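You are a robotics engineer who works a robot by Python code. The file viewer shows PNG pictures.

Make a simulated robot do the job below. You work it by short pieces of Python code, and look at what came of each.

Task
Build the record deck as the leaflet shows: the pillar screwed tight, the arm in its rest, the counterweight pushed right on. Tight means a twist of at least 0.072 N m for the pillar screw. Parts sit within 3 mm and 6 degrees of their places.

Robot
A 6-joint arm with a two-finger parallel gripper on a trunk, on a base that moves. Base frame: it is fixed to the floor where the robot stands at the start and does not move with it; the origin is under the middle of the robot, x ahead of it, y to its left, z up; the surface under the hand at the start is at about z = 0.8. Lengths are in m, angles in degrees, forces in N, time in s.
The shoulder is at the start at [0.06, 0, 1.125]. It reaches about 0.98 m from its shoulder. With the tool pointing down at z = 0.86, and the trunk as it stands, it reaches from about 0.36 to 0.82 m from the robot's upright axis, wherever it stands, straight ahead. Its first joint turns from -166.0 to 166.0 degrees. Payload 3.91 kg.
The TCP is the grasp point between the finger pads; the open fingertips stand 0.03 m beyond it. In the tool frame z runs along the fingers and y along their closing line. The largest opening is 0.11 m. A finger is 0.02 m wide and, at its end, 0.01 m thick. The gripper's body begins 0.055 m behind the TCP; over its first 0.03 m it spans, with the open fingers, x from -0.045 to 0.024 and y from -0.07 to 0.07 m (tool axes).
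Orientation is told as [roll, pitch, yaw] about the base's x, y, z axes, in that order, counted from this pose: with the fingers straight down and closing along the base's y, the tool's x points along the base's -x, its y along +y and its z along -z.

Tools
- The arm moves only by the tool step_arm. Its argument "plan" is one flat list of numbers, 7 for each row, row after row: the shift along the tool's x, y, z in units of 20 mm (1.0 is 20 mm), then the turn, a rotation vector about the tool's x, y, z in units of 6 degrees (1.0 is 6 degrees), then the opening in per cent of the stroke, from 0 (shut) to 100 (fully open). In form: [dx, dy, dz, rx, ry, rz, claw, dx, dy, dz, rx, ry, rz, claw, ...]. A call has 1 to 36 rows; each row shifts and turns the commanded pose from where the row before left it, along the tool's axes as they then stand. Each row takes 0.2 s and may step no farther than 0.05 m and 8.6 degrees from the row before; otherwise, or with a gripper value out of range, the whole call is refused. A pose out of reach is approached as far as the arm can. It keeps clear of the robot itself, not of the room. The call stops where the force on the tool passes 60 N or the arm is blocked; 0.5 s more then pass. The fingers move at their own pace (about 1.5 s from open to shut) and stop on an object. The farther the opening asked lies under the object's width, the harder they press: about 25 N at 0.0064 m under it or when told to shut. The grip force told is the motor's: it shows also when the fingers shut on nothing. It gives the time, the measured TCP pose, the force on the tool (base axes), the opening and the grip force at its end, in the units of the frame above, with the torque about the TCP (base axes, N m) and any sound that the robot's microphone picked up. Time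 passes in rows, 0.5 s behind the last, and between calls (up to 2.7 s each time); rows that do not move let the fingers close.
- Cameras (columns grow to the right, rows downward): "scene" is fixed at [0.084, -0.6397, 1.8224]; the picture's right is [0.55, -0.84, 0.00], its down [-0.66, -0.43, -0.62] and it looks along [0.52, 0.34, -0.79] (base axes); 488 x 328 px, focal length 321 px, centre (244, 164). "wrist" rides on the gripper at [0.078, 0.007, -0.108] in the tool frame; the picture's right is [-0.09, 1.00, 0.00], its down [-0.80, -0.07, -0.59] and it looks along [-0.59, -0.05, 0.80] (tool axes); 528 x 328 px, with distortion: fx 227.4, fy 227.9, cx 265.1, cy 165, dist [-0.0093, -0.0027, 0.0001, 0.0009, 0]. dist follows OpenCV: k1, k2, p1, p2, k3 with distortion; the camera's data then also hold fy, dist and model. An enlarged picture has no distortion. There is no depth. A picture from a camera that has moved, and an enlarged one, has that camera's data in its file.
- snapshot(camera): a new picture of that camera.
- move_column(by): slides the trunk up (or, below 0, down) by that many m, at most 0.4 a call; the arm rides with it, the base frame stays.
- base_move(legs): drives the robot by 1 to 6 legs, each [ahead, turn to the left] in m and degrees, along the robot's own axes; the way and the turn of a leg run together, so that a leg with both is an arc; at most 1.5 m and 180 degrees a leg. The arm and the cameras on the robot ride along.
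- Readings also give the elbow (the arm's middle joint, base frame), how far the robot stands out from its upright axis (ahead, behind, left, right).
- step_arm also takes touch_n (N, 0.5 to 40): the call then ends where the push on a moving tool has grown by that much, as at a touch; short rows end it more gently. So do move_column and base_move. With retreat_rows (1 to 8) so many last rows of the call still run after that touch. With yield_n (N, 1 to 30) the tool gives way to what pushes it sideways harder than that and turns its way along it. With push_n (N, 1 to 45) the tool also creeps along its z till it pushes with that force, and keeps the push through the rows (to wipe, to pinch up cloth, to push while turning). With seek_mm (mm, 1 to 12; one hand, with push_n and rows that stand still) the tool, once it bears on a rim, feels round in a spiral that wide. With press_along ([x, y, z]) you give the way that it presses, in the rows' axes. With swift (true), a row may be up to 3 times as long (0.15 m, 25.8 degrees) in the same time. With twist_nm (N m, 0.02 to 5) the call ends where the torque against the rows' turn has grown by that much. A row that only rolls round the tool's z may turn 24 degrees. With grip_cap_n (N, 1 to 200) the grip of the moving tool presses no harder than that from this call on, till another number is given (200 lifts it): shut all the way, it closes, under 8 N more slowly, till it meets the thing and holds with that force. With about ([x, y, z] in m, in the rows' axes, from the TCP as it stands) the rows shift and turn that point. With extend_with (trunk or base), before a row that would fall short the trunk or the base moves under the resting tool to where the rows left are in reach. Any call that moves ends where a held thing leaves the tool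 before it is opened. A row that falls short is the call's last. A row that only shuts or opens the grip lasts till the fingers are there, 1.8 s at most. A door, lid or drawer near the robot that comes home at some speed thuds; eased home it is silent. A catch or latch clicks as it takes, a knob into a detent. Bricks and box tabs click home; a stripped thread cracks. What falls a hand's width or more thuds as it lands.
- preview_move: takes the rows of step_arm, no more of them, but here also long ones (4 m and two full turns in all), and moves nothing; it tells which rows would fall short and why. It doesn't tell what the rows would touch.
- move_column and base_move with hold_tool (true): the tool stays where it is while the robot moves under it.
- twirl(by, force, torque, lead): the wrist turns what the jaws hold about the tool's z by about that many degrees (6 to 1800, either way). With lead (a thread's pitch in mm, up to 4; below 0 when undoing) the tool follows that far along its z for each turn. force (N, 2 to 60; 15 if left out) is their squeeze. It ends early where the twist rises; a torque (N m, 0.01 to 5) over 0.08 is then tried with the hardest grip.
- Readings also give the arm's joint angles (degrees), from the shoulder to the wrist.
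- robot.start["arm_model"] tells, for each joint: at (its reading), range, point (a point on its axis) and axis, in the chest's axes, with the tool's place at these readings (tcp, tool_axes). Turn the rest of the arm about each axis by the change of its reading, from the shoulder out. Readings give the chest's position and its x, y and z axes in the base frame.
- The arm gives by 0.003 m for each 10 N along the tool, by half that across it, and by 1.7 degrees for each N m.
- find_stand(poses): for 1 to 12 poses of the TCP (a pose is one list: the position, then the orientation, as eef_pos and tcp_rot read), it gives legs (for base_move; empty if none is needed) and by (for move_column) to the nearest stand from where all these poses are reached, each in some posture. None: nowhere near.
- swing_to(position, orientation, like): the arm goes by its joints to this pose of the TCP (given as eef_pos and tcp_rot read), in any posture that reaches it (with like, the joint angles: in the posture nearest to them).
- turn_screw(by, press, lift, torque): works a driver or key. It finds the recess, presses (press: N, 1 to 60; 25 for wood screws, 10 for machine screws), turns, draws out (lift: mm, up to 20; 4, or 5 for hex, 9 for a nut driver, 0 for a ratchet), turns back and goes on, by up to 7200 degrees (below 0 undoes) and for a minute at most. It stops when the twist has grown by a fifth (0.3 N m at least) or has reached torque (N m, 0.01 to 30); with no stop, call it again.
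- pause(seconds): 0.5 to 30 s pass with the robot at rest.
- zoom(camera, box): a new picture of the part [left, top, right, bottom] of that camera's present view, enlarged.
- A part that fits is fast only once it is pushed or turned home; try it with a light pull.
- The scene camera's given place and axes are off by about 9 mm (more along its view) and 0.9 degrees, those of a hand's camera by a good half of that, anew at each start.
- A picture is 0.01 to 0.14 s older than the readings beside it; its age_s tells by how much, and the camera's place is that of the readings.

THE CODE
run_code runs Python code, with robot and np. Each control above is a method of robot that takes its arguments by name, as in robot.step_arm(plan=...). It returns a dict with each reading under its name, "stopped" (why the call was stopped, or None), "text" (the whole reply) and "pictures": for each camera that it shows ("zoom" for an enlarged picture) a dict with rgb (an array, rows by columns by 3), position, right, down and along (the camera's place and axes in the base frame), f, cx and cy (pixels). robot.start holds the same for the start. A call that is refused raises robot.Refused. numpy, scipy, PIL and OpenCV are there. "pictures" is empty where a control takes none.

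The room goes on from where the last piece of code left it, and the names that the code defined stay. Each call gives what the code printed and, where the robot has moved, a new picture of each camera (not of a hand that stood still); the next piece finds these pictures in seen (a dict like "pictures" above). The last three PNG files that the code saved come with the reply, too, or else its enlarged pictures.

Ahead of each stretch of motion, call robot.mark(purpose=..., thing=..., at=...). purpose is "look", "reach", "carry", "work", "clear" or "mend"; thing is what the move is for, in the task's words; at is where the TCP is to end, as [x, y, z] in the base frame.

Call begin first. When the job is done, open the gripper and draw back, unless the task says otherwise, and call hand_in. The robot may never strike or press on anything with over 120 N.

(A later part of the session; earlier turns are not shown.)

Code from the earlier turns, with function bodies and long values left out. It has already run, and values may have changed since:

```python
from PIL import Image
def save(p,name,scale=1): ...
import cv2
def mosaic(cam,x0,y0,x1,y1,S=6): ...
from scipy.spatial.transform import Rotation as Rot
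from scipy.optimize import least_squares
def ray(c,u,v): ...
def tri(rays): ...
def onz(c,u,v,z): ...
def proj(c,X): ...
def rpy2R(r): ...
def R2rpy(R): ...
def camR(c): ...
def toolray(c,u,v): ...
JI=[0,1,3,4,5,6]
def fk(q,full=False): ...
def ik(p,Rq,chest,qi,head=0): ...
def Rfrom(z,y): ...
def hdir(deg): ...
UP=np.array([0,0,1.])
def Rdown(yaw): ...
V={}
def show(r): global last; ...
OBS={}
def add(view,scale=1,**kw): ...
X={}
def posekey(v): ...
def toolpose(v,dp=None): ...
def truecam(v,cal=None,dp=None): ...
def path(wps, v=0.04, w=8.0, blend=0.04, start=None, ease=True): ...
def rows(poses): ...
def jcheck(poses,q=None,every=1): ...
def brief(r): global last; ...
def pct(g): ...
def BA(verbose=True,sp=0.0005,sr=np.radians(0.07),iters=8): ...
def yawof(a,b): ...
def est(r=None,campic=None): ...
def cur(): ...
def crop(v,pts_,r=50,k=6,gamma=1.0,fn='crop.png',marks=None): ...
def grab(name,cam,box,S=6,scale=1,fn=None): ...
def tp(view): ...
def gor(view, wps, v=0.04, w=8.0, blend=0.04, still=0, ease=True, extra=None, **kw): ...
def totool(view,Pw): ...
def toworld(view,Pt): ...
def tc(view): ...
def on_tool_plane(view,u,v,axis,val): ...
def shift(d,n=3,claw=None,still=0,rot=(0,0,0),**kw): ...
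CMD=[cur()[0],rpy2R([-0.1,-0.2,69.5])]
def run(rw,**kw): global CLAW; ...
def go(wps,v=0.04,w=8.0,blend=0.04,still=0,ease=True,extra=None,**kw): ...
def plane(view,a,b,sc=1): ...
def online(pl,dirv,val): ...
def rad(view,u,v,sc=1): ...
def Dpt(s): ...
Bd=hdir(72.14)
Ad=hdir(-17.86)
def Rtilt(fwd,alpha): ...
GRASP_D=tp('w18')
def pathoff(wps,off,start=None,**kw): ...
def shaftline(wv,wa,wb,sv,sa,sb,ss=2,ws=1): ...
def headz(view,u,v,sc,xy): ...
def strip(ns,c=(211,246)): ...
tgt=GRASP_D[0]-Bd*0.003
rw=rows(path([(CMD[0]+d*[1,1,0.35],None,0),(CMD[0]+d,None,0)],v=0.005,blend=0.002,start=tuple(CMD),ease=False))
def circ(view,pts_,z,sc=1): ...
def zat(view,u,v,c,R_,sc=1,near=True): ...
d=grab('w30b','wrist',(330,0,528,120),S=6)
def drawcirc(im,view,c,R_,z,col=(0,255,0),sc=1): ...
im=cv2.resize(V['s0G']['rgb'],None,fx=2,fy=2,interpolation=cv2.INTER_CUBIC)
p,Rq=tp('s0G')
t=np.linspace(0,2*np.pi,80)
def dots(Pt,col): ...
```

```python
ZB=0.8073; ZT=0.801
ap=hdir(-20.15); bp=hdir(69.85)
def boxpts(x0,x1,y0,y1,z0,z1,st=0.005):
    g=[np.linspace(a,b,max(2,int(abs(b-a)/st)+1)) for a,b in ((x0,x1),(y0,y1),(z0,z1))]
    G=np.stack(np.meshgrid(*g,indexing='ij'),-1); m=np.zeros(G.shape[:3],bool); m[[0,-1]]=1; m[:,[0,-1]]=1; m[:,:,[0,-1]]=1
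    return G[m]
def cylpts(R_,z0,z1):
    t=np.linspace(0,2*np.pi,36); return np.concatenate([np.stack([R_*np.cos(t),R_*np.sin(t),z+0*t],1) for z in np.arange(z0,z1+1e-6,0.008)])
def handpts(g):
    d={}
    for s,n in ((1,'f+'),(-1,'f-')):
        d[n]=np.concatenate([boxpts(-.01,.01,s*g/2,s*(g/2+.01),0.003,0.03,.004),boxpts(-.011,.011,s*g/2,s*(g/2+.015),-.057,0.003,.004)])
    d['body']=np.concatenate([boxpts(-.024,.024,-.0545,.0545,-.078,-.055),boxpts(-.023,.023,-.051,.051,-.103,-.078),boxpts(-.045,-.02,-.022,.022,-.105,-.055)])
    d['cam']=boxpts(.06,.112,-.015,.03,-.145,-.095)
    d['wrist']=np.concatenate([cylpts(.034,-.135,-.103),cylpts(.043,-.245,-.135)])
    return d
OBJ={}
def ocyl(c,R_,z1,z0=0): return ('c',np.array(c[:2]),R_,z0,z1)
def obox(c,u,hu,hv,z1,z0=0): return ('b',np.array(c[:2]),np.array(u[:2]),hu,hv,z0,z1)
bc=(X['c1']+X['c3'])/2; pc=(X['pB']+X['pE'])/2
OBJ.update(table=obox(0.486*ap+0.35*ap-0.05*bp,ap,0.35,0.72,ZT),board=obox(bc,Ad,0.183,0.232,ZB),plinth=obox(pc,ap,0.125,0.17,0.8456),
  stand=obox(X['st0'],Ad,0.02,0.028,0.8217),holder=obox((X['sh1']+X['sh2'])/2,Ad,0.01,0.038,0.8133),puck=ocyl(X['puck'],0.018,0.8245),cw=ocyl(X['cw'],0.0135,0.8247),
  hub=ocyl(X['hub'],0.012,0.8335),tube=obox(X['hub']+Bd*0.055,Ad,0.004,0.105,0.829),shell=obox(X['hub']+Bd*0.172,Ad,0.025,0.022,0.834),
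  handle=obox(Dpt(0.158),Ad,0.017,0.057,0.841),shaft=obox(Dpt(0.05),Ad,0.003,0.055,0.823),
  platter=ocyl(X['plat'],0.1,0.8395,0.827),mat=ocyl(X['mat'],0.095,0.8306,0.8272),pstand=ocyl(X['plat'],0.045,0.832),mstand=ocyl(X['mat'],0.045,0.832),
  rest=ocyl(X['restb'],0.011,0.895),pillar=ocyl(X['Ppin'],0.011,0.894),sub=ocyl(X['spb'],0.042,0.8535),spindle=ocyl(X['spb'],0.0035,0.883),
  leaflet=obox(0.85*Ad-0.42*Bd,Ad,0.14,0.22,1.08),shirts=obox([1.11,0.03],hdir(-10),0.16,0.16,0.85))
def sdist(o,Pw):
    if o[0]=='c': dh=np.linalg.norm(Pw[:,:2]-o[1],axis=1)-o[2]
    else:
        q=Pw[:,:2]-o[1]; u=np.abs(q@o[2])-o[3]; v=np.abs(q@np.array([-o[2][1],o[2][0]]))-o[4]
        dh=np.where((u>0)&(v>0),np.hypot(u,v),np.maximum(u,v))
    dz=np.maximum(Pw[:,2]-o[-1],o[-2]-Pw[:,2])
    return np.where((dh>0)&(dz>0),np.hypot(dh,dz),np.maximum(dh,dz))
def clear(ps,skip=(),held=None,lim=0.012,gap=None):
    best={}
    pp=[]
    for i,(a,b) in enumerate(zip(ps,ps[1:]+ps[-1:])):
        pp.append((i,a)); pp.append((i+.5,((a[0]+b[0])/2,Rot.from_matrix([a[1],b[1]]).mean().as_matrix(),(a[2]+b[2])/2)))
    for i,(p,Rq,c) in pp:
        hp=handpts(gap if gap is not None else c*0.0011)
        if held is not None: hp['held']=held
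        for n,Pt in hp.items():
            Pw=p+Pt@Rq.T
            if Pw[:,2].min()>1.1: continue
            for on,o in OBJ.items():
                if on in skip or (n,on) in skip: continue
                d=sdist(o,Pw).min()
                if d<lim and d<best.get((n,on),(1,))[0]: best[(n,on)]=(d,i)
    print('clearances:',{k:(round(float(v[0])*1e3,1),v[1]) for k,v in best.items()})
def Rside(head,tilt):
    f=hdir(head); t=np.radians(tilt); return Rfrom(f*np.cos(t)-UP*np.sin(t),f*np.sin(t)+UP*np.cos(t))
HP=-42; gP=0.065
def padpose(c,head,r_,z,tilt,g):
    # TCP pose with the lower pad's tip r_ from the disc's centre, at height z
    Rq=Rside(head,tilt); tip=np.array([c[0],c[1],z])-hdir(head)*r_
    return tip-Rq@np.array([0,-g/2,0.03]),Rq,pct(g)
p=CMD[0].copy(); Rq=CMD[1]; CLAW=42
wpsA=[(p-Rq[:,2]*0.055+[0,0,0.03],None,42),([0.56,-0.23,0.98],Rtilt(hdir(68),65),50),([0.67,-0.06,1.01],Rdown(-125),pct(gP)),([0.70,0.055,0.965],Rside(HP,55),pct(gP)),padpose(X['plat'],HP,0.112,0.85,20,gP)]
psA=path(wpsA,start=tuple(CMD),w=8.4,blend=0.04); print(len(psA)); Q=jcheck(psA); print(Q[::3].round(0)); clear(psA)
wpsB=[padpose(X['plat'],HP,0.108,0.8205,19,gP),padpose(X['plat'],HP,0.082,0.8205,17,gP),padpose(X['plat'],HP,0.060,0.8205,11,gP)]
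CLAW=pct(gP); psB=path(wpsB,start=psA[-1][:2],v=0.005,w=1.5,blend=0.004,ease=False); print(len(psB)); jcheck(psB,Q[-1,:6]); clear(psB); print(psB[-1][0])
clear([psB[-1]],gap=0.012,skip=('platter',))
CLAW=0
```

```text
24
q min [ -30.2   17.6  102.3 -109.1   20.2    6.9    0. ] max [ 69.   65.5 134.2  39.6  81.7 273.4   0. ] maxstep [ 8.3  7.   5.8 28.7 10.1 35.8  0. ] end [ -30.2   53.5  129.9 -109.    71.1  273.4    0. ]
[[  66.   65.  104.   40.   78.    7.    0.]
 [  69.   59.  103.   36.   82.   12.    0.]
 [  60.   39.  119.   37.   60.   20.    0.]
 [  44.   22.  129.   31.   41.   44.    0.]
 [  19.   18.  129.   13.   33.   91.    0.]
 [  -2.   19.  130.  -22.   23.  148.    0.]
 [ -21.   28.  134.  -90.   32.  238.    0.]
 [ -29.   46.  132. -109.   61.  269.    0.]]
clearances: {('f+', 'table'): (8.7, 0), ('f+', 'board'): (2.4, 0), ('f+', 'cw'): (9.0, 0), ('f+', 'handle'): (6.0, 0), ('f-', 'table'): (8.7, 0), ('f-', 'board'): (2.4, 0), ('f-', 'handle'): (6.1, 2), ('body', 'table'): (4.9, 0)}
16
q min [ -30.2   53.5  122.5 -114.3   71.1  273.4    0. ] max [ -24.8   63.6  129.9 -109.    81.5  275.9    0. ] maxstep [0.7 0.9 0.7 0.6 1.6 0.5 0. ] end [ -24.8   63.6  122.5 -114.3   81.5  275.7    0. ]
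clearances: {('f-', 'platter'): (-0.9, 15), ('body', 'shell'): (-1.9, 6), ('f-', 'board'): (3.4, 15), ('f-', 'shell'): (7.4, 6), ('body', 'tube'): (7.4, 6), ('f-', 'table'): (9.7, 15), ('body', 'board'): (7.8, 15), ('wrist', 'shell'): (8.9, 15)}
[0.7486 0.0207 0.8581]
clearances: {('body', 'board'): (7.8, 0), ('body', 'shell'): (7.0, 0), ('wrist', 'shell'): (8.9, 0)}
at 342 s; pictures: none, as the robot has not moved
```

```python
for q in [(648,1064),(695,1052),(716,1126),(665,1139),(610,1102)]:
    x=onz(tc('s1'),q[0]/2,q[1]/2,0.829); print(x,(x-X['hub'])@Ad,(x-X['hub'])@Bd)
print(onz(tc('w1b'),448,63,0.829), tri([ray(tc('w1b'),448,63),ray(tc('s1'),695/2,1052/2)]))
OBJ['shell']=obox(X['hub']+Bd*0.172-Ad*0.006,Ad,0.02,0.022,0.832)
def Rside(head,tilt):
    f=hdir(head); t=np.radians(tilt); return Rfrom(f*np.cos(t)-UP*np.sin(t),-(f*np.sin(t)+UP*np.cos(t)))
def padpose(c,head,r_,z,tilt,g):
    Rq=Rside(head,tilt); tip=np.array([c[0],c[1],z])-hdir(head)*r_
    return tip-Rq@np.array([0,g/2,0.03]),Rq,pct(g)
CH=np.array(last['chest position'])
def qpose(q): p,Rq=fk(np.array(q,float)); return p+CH,Rq
p=CMD[0].copy(); Rq=CMD[1]; CLAW=42
w1=(p-Rq[:,2]*0.055+[0,0,0.03],Rq,42); wE=padpose(X['plat'],HP,0.114,0.85,28,gP)
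qn=np.array(last['joint angles'])[JI]
q1,_=ik(w1[0],w1[1],CH,qn); qE,_=ik(wE[0],wE[1],CH,[-30,53,130,-109,71,95]); print(q1,qE)
def jwps(qs,cl,n=6):
    out=[]
    for k,(a,b) in enumerate(zip(qs,qs[1:])):
        for u in np.linspace(0,1,n+1)[1:]:
            pq=qpose(np.array(a)*(1-u)+np.array(b)*u); out.append((pq[0],pq[1],cl[k]*(1-u)+cl[k+1]*u))
    return out
from scipy.interpolate import CubicSpline,PchipInterpolator
def jspline(qs,cl,n=20):
    qs=np.array(qs,float); s=np.r_[0,np.cumsum(np.linalg.norm(np.diff(qs,axis=0),axis=1))]; f=PchipInterpolator(s,qs)
    return [(*qpose(f(t)),float(np.interp(t,s,cl))) for t in np.linspace(0,s[-1],n+1)[1:]]
mid=jspline([q1,[48,36,118,5,56,35],[12,26,126,-45,44,65],[-20,38,131,-92,55,87],qE],[42,48,55,pct(gP),pct(gP)])
mid[-1]=wE
wpsA=[w1]+mid
psA=path(wpsA,start=tuple(CMD),w=8.4,blend=0.03); print(len(psA)); Q=jcheck(psA); clear(psA)
for (a,b,c),q in list(zip(psA,Q))[::2]: print(a,b[:,2].round(2),q[:6].round(0))
wpsB=[padpose(X['plat'],HP,0.108,0.8205,26,gP),padpose(X['plat'],HP,0.083,0.8205,19,gP),padpose(X['plat'],HP,0.060,0.8205,11,gP)]
CLAW=pct(gP); psB=path(wpsB,start=psA[-1][:2],v=0.005,w=1.5,blend=0.004,ease=False); print(len(psB)); jcheck(psB,Q[-1,:6]); clear(psB); print(psB[-1][0])
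CLAW=0
```

```text
[0.6409 0.1259 0.829 ] 0.003303413289512751 0.1815650594219793
[0.6539 0.1161 0.829 ] 0.01872638122638275 0.17625312175583474
[0.6323 0.0876 0.829 ] 0.006883513777641261 0.14254191595125223
[0.6184 0.0982 0.829 ] -0.009549287548176086 0.1483181326435398
[0.6207 0.125  0.829 ] -0.015620204280686533 0.17454118834591276
[0.6545 0.1156 0.829 ] (array([0.6545, 0.1163, 0.8282]), [np.float64(0.0003419888131644621), np.float64(0.0003419888131641961)])
[ 70.105   60.905  100.3077  35.2439  85.0974  11.3842] [ -27.7831   48.995   130.9386 -110.1904   61.9712   89.9301]
30
q min [ -27.9   26.1  101.4 -110.2   44.1    6.9    0. ] max [ 69.2  65.5 131.1  39.6  83.3  89.9   0. ] maxstep [4.8 4.3 3.  6.7 5.  4.1 0. ] end [ -27.9   49.   130.9 -110.2   62.    89.9    0. ]
clearances: {('f+', 'table'): (8.7, 0), ('f+', 'board'): (2.4, 0), ('f+', 'cw'): (9.0, 0), ('f+', 'handle'): (6.0, 0), ('f-', 'table'): (8.7, 0), ('f-', 'board'): (2.4, 0), ('f-', 'handle'): (6.1, 1), ('body', 'table'): (4.9, 0)}
[ 0.5129 -0.2594  0.8294] [ 0.29  0.89 -0.34] [ 66.  65. 104.  40.  78.   7.]
[ 0.5041 -0.2867  0.8565] [ 0.29  0.89 -0.34] [ 68.  63. 102.  37.  82.   9.]
[ 0.4993 -0.2982  0.8894] [ 0.18  0.86 -0.48] [ 67.  56. 104.  31.  79.  15.]
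[ 0.5017 -0.2822  0.9073] [-0.    0.75 -0.67] [ 61.  47. 110.  23.  69.  22.]
[ 0.506  -0.2679  0.9237] [-0.17  0.57 -0.8 ] [ 54.  40. 115.  13.  61.  29.]
[ 0.5166 -0.2539  0.9368] [-0.32  0.35 -0.88] [ 45.  35. 119.   1.  54.  37.]
[ 0.5385 -0.2422  0.9499] [-0.38  0.1  -0.92] [ 36.  31. 121. -11.  50.  45.]
[ 0.57   -0.2267  0.9638] [-0.36 -0.14 -0.92] [ 27.  28. 123. -23.  47.  53.]
[ 0.6053 -0.2022  0.9761] [-0.27 -0.35 -0.9 ] [ 18.  26. 125. -36.  44.  60.]
[ 0.6366 -0.1677  0.982 ] [-0.16 -0.51 -0.84] [  9.  26. 127. -50.  44.  68.]
[ 0.6588 -0.1258  0.9773] [-0.02 -0.64 -0.77] [ -1.  28. 129. -63.  46.  75.]
[ 0.677  -0.0821  0.9665] [ 0.14 -0.72 -0.68] [-10.  32. 130. -75.  50.  81.]
[ 0.6959 -0.0371  0.953 ] [ 0.33 -0.74 -0.59] [-17.  36. 131. -87.  53.  86.]
[0.7124 0.0081 0.9312] [ 0.51 -0.69 -0.52] [-23.  42. 131. -99.  57.  89.]
[0.717  0.0422 0.8997] [ 0.63 -0.61 -0.48] [ -27.   48.  131. -108.   61.   90.]
18
q min [ -27.9   49.   122.6 -114.3   62.    89.9    0. ] max [ -24.8   63.6  130.9 -110.2   81.5   95.7    0. ] maxstep [0.3 0.9 0.6 0.3 1.5 0.6 0. ] end [ -24.8   63.6  122.6 -114.3   81.5   95.7    0. ]
clearances: {('f+', 'platter'): (-1.0, 16), ('f+', 'board'): (3.4, 16.5), ('f+', 'table'): (9.7, 16.5), ('body', 'shell'): (7.9, 14), ('body', 'board'): (7.8, 17), ('wrist', 'shell'): (10.9, 17)}
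[0.7486 0.0207 0.8581]
at 342 s; pictures: none, as the robot has not moved
```

```python
robot.mark(purpose='clear',thing='screwdriver',at=w1[0].tolist())
r=run([[0]*6+[42]])
robot.mark(purpose='reach',thing='platter',at=psB[-1][0].tolist())
r=go(wpsA,w=8.4,blend=0.03)
grab('w31','wrist',(0,0,528,210),S=3.4);
grab('s31','scene',(130,85,290,235),S=6,scale=1.3);
```

```text
time_s: 342.6 | eef_pos: [0.5133, -0.2593, 0.8292] | tcp_rot: [0.7, 70.0, -107.1] | wrist_force: [0.2, -0.3, 1.1] | mean force: [0.24, 0.12, -0.47] | ft_torque: [0.0, 0.02, 0.0] | finger_gap: 0.0459 | grip_force: 0.0 | joint angles: [66.3, 65.5, 0.0, 104.3, 39.6, 77.7, 6.7] | joints allow a turn about the tool's z of: [160.0, -180.0]
   meas-cmd mm [ 0.2  0.5 -0.3] deg [-0.03 -0.18  0.08]
time_s: 348.9 | eef_pos: [0.7147, 0.0495, 0.8915] | tcp_rot: [-62.0, -0.2, 48.0] | wrist_force: [0.4, 0.3, 0.4] | ft_torque: [0.01, 0.0, -0.01] | finger_gap: 0.0649 | grip_force: 0.1 | joint angles: [-28.0, 49.1, 0.0, 131.1, -110.1, 62.1, 90.3] | joints allow a turn about the tool's z of: [80.0, -260.0]
   meas-cmd mm [-2.3  0.7 -0.9] deg [ 0.09 -0.1  -0.02]
at 349 s; pictures: scene, wrist, w31.png, s31.png
```

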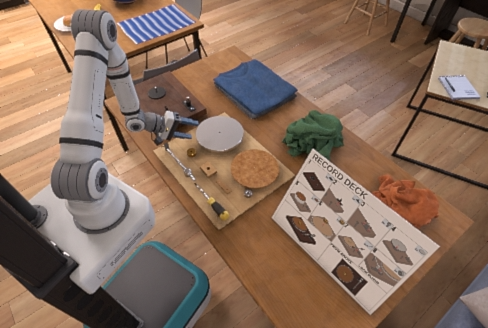

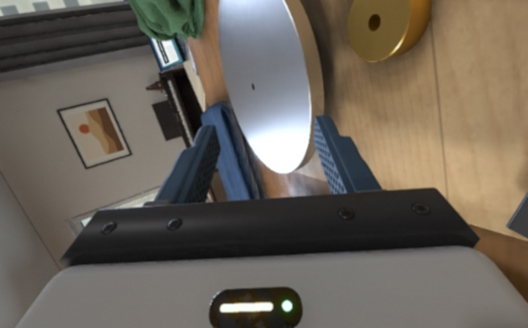

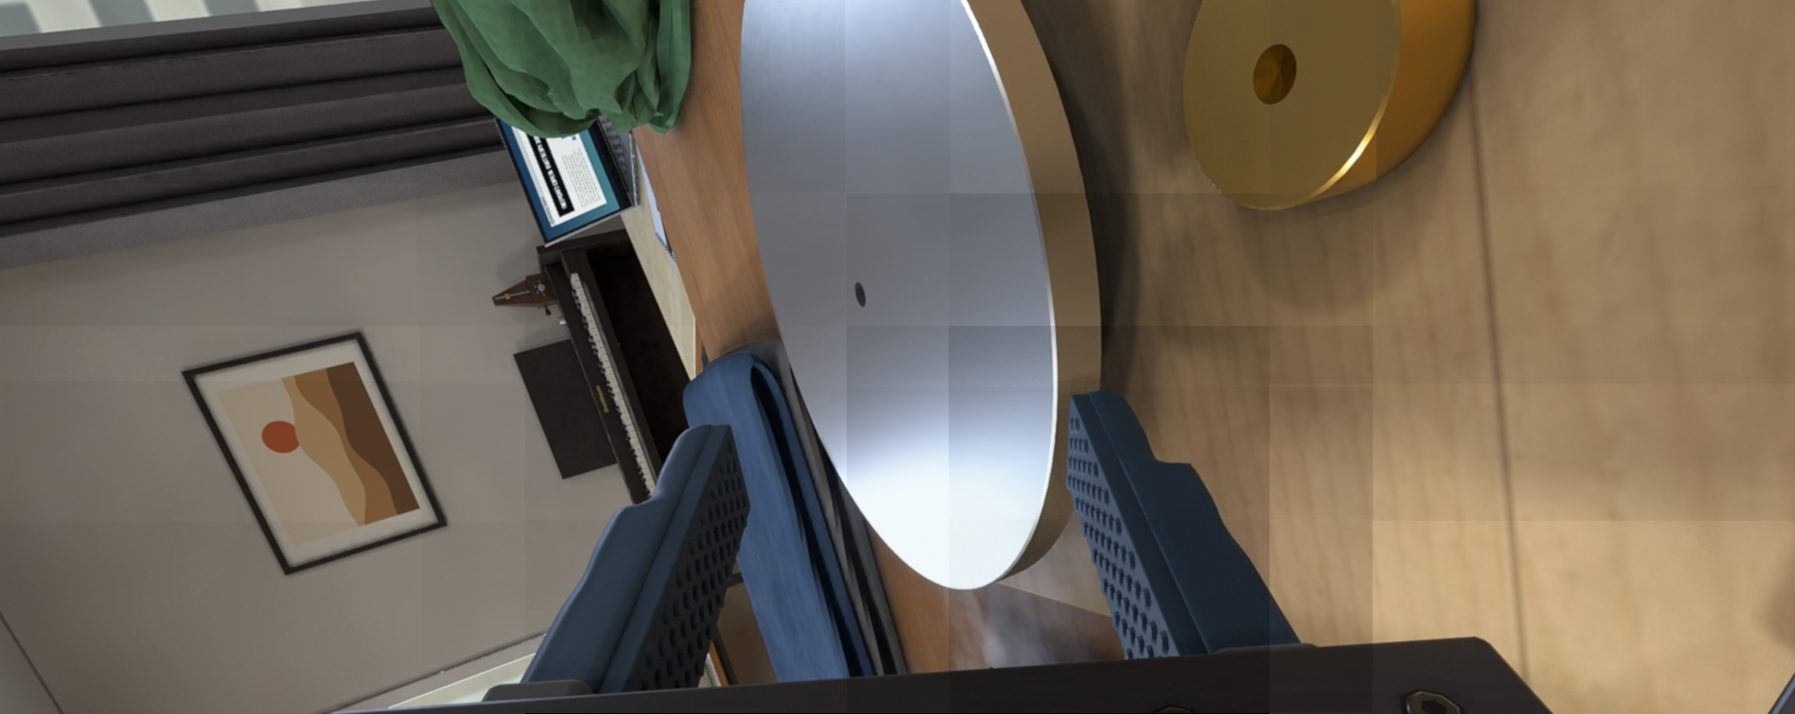

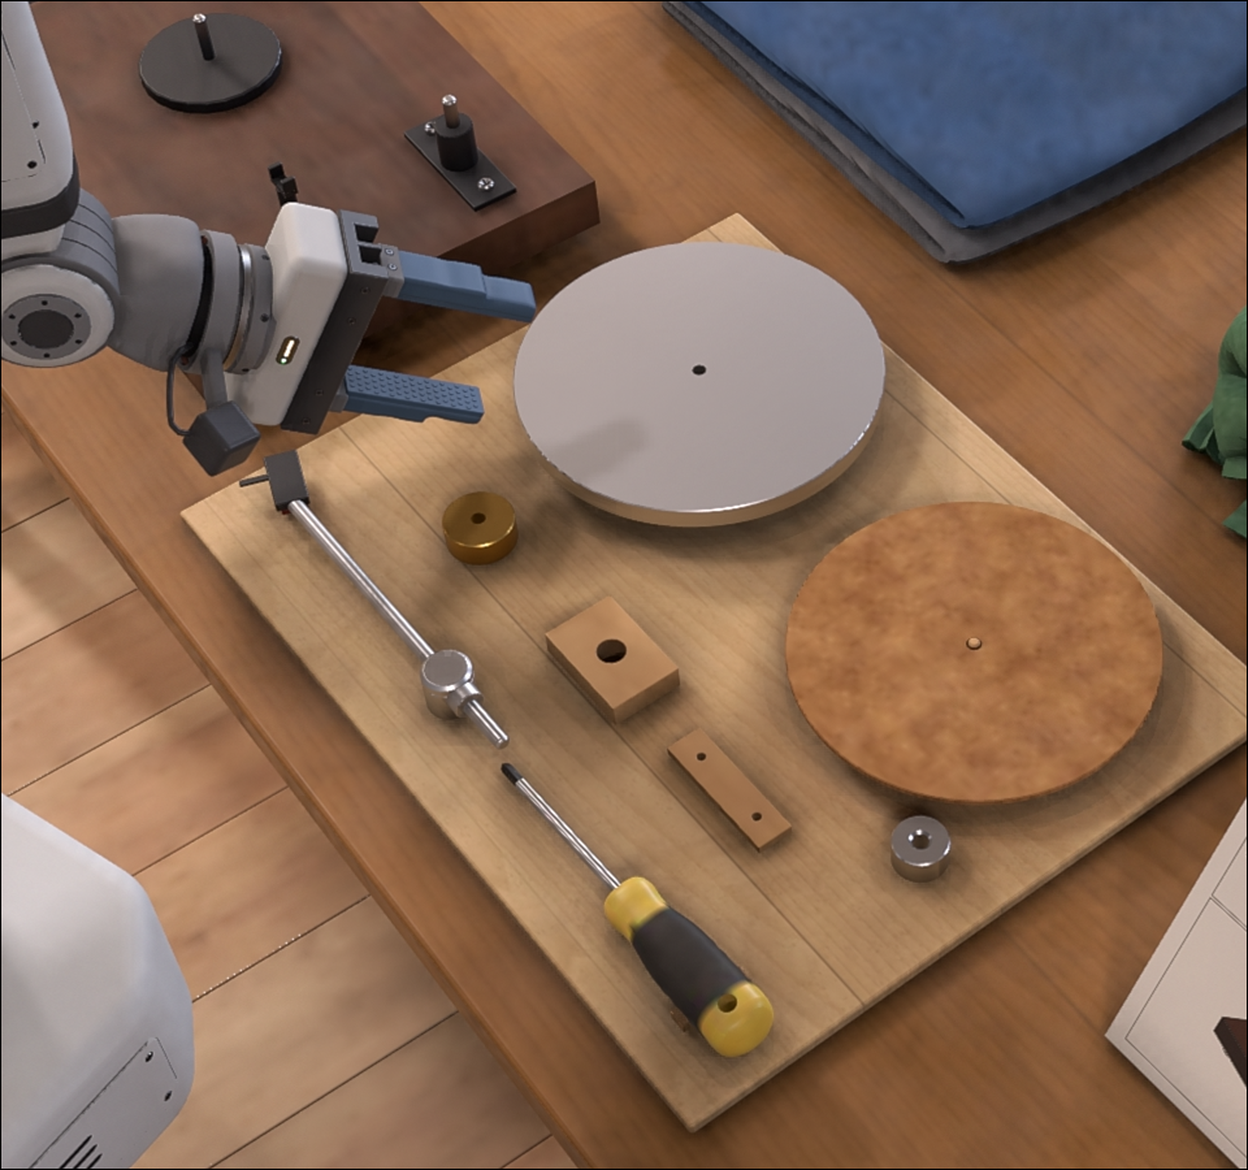

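```python
add('w31',1,plat=(860,294),puck=(1274,74),c3=(1000,585),fRp=(1072,397),fRm=(1068,487),fLp=(729,425),fLm=(749,500)); del OBS[('w31','c3')]
add('s31',1.3,fRp=(482,419),fRm=(479,386))
del OBS[('s31','fRm')],OBS[('s31','fRp')]
BA(['plat','puck'])
print('rim top,bottom',zat('w31',1050,260,X['plat'],0.1),zat('w31',1099,260,X['plat'],0.1))
pt_,Rt_=tp('w31'); print('true',pt_,'cmd',CMD[0],'want',psA[-1][0])
CMD[0]=0.5*(CMD[0]+pt_)
psB=path(wpsB,start=tuple(CMD),v=0.005,w=1.5,blend=0.004,ease=False)
r=run(rows(psB),touch_n=4)
grab('w32','wrist',(150,0,450,210),S=5);
grab('s32','scene',(130,100,260,180),S=6,scale=2);
```

```text
chi2 223 n 265
scene [-5.7351 10.0009 -2.8617] [-0.0988  0.2219 -0.1028]
wrist [-2.3609  0.5581 -0.1242] [-0.1025 -0.3625  0.0874] sd [0.23 0.16 0.39] [0.05 0.05 0.05] f [0.0095 0.0297 0.0009]
  big w0 pc1 [-0.8  3.9]
  big w2 sb1 [-3.1  5.8]
  big w31 fRm [-0.3 -5.9]
  big w31 fLm [0.8 6. ]
  big w7b fLp [-3.8 -0.2]
plat [ 0.8105 -0.035   0.8398] [0.3 0.3 0.5]
puck [0.6725 0.008  0.8243] [0.3 0.2 0.4]
rim top,bottom 0.8382 0.8262
true [0.7153 0.0497 0.8919] cmd [0.7165 0.0491 0.8924] want [0.7174 0.0488 0.8928]
time_s: 352.0 | eef_pos: [0.7371, 0.032, 0.8599] | tcp_rot: [-72.0, -0.1, 47.9] | wrist_force: [-1.1, 0.7, -3.6] | ft_torque: [0.01, 0.07, -0.02] | finger_gap: 0.0655 | grip_force: 1.3 | joint angles: [-26.1, 59.4, 0.0, 125.5, -113.3, 73.8, 94.9] | joints allow a turn about the tool's z of: [70.0, -260.0] | stopped in row 13: the force on the tool changed by as much as was asked; the commanded pose now lies on the row's line, as far along as the tool got
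   meas-cmd mm [-4.2  4.8  0.4] deg [ 1.8   1.81 -0.07]
at 352 s; pictures: scene, wrist, w32.png, s32.png
```

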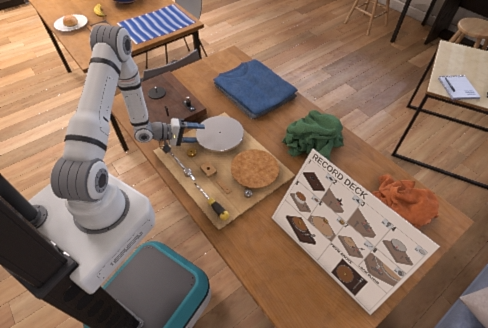

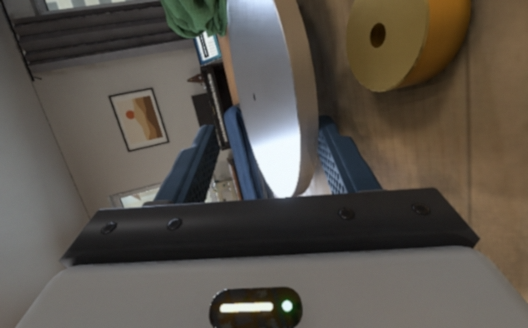

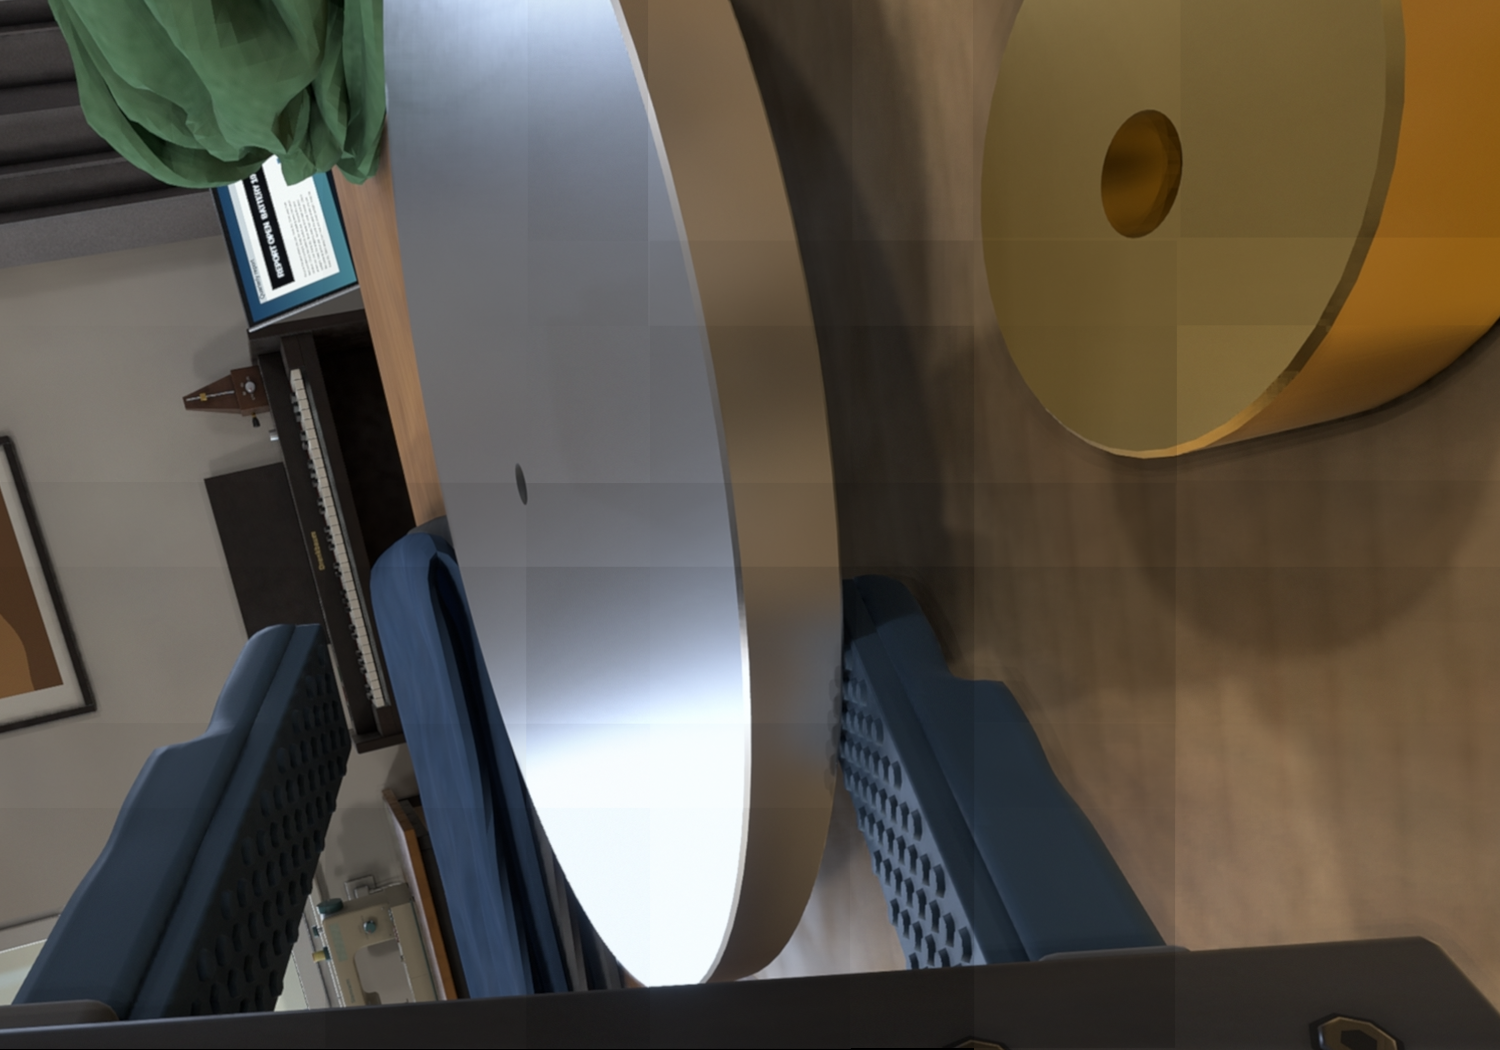

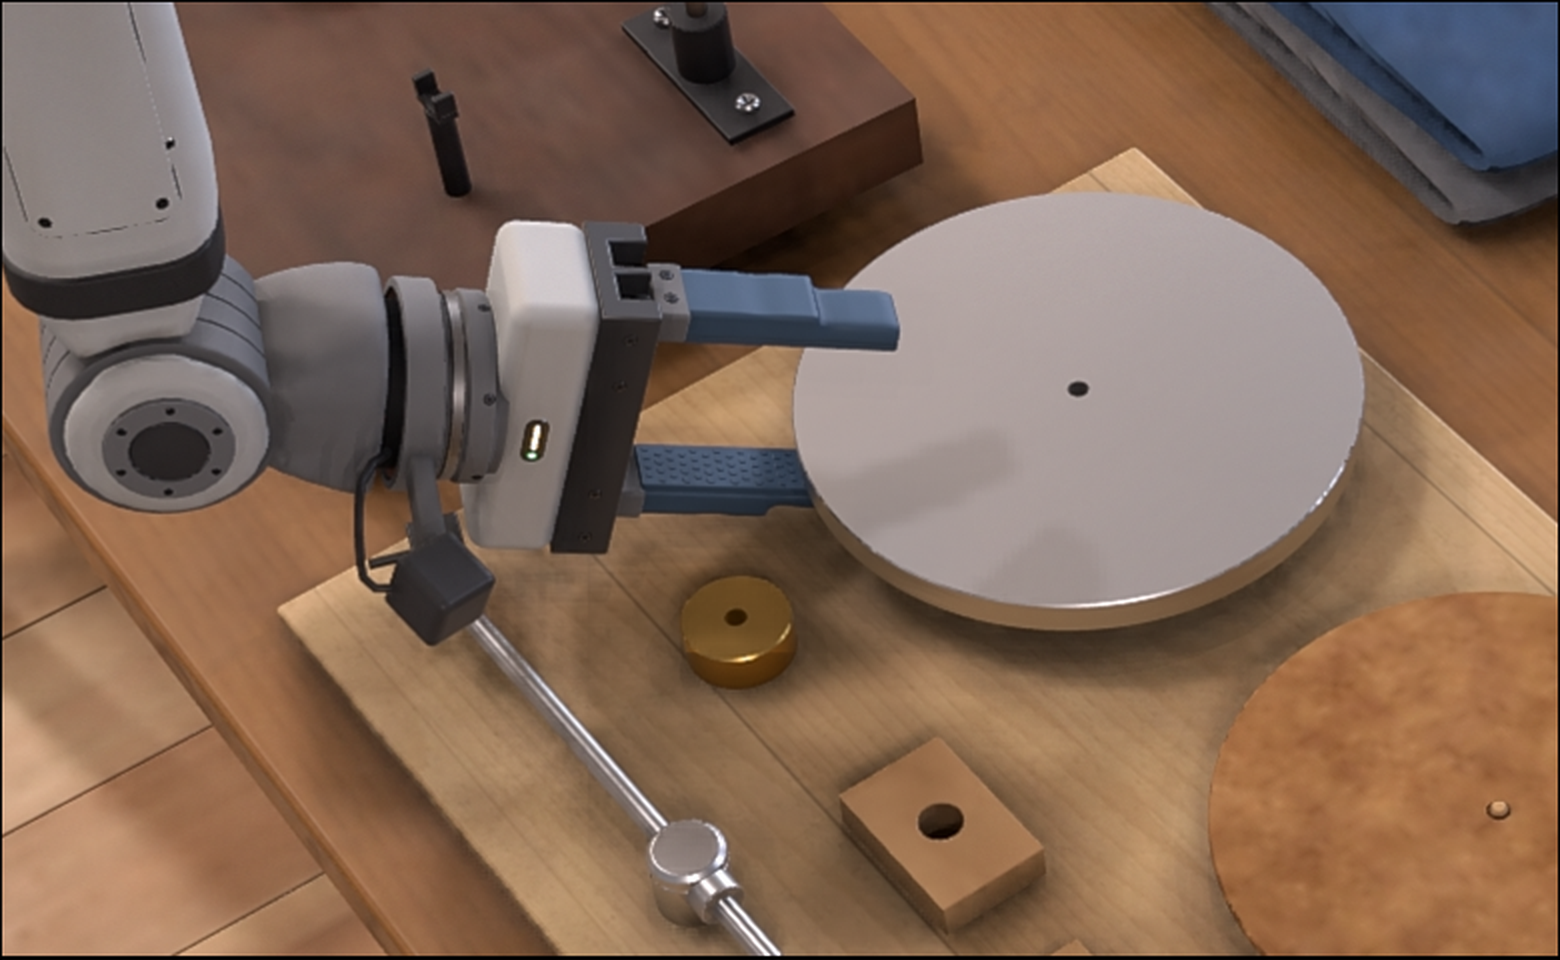

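```python
add('w32',1,puck=(1142,174),fLp=(318,625))
BA(['puck'])
def padinfo(view,c,head,g=None):
    p,Rq=tp(view) if isinstance(view,str) else view; g=last['finger_gap'] if g is None else g
    tip=p+Rq@np.array([0,g/2,0.03]); d=np.array([c[0],c[1],0])-tip
    print('pad tip r',round(d@hdir(head),4),'lateral',round(d@hdir(head+90),4),'z',round(tip[2],4),'tilt',round(np.degrees(np.arcsin(-Rq[2,2])),2),'TCP',p)
padinfo('w32',X['plat'],HP); padinfo(tuple(CMD),X['plat'],HP)
print('rim',zat('w32',735,500,X['plat'],0.1),zat('w32',835,500,X['plat'],0.1),'hole',tri([ray(tc('w32'),521,484),ray(tc('s32'),539,194)]))
print('rim far side',zat('w32',386,100,X['plat'],0.1,near=False),zat('w32',455,570,X['plat'],0.1,near=False))
```

```text
chi2 224 n 267
scene [-5.727  10.1007 -3.1156] [-0.0967  0.2241 -0.1033]
wrist [-2.3929  0.5573  0.0446] [-0.1045 -0.3603  0.0889] sd [0.23 0.16 0.35] [0.05 0.05 0.05] f [0.0095 0.0298 0.0009]
  big w0 pc1 [-0.8  3.9]
  big w2 sb1 [-3.1  5.8]
  big w31 fRm [-0.3 -5.9]
  big w31 fLm [0.7 6.1]
  big w7b fLp [-3.9 -0.3]
puck [0.6725 0.0081 0.8241] [0.3 0.2 0.4]
pad tip r 0.0808 lateral -0.0008 z 0.82 tilt 18.05 TCP [0.7373 0.0319 0.8605]
pad tip r 0.0811 lateral -0.0007 z 0.8197 tilt 18.05 TCP [0.7371 0.0321 0.8602]
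rim 0.8386 0.827 hole (array([ 0.8116, -0.0354,  0.8392]), [np.float64(0.0003103500578304862), np.float64(0.00031035005783052973)])
rim far side 0.839 0.8404
at 352 s; pictures: none, as the robot has not moved
```

```python
wpsC=[padpose(X['plat'],HP,0.0795,0.8197,15.5,0.066),padpose(X['plat'],HP,0.070,0.8197,12,0.068),padpose(X['plat'],HP,0.057,0.8197,9.5,0.070)]
psC=path(wpsC,start=tuple(CMD),v=0.004,w=1.3,blend=0.003,ease=False); print(len(psC)); clear(psC)
r=run(rows(psC)+[[0]*6+[pct(0.07)]]*2,touch_n=6)
grab('w33','wrist',(150,0,450,210),S=5);
padinfo('w33',X['plat'],HP)
```

```text
9
clearances: {('f+', 'table'): (8.4, 8), ('f+', 'board'): (2.1, 8), ('f+', 'platter'): (0.2, 8), ('body', 'shell'): (3.7, 3.5), ('body', 'tube'): (11.4, 2.5), ('body', 'board'): (7.2, 8), ('wrist', 'shell'): (8.1, 8)}
time_s: 353.9 | eef_pos: [0.7403, 0.0278, 0.8603] | tcp_rot: [-79.1, -0.1, 47.9] | wrist_force: [-0.3, 0.7, -0.1] | ft_torque: [0.0, 0.05, 0.01] | finger_gap: 0.0685 | grip_force: 0.1 | joint angles: [-26.2, 63.4, 0.0, 123.3, -112.8, 81.8, 96.4] | joints allow a turn about the tool's z of: [70.0, -260.0] | stopped in row 7: the force on the tool changed by as much as was asked; the commanded pose now lies on the row's line, as far along as the tool got
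   meas-cmd mm [-7.   6.2  1.1] deg [ 0.41  0.31 -0.08]
pad tip r 0.071 lateral 0.0 z 0.821 tilt 10.83 TCP [0.7406 0.0279 0.8602]
at 354 s; pictures: scene, wrist, w33.png
```

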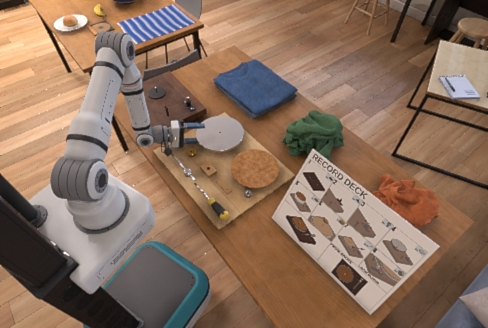

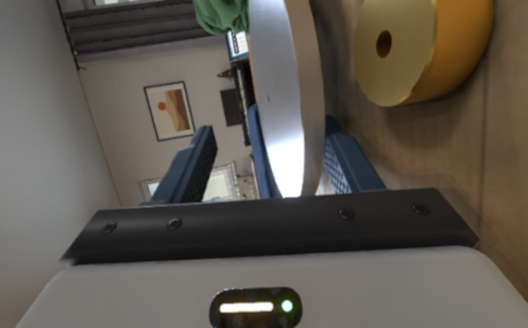

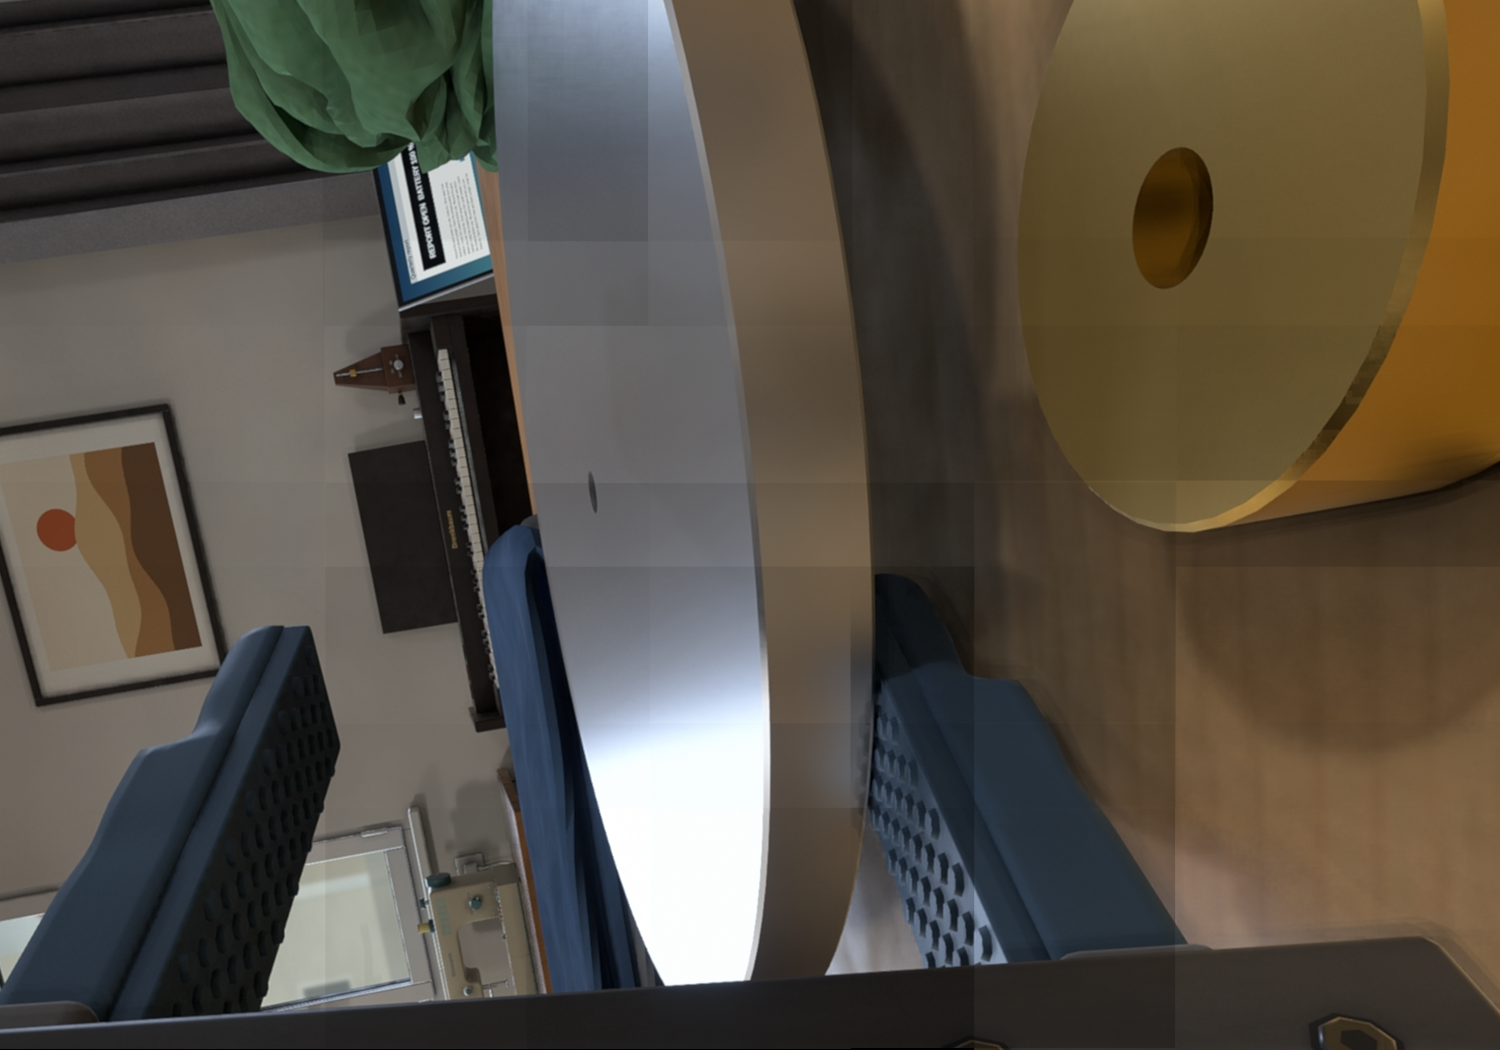

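```python
grab('s33','scene',(130,100,260,180),S=6,scale=2);
add('w33',1,puck=(1172,218),fLp=(307,626)); BA([])
padinfo('w33',X['plat'],HP)
print('rim',zat('w33',752,500,X['plat'],0.1),zat('w33',868,500,X['plat'],0.1))
a=V['s32']['rgb'].astype(float); b=V['s33']['rgb'].astype(float)
Image.fromarray(np.clip(128+2*(b-a),0,255).astype(np.uint8)).resize((1560,960)).save('c1.png')
d=grab('w33b','wrist',(305,0,440,200),S=6); Image.fromarray((255*(d['rgb']/255.)**0.45).astype(np.uint8)).save('w33b.png')
```

```text
chi2 225 n 269
scene [-5.7301 10.0971 -3.0471] [-0.0978  0.2241 -0.1041]
wrist [-2.3863  0.5706  0.0243] [-0.1052 -0.3609  0.0877] sd [0.23 0.16 0.33] [0.05 0.05 0.05] f [0.0095 0.0298 0.0009]
  big w0 pc1 [-0.8  3.9]
  big w2 sb1 [-3.1  5.8]
  big w31 fRm [-0.3 -5.8]
  big w31 fLm [0.6 6.1]
  big w7b fLp [-4.1 -0.3]
pad tip r 0.071 lateral 0.0002 z 0.8209 tilt 10.83 TCP [0.7405 0.0278 0.8602]
rim 0.8392 0.8271
at 354 s; pictures: s33.png, c1.png, w33b.png
```

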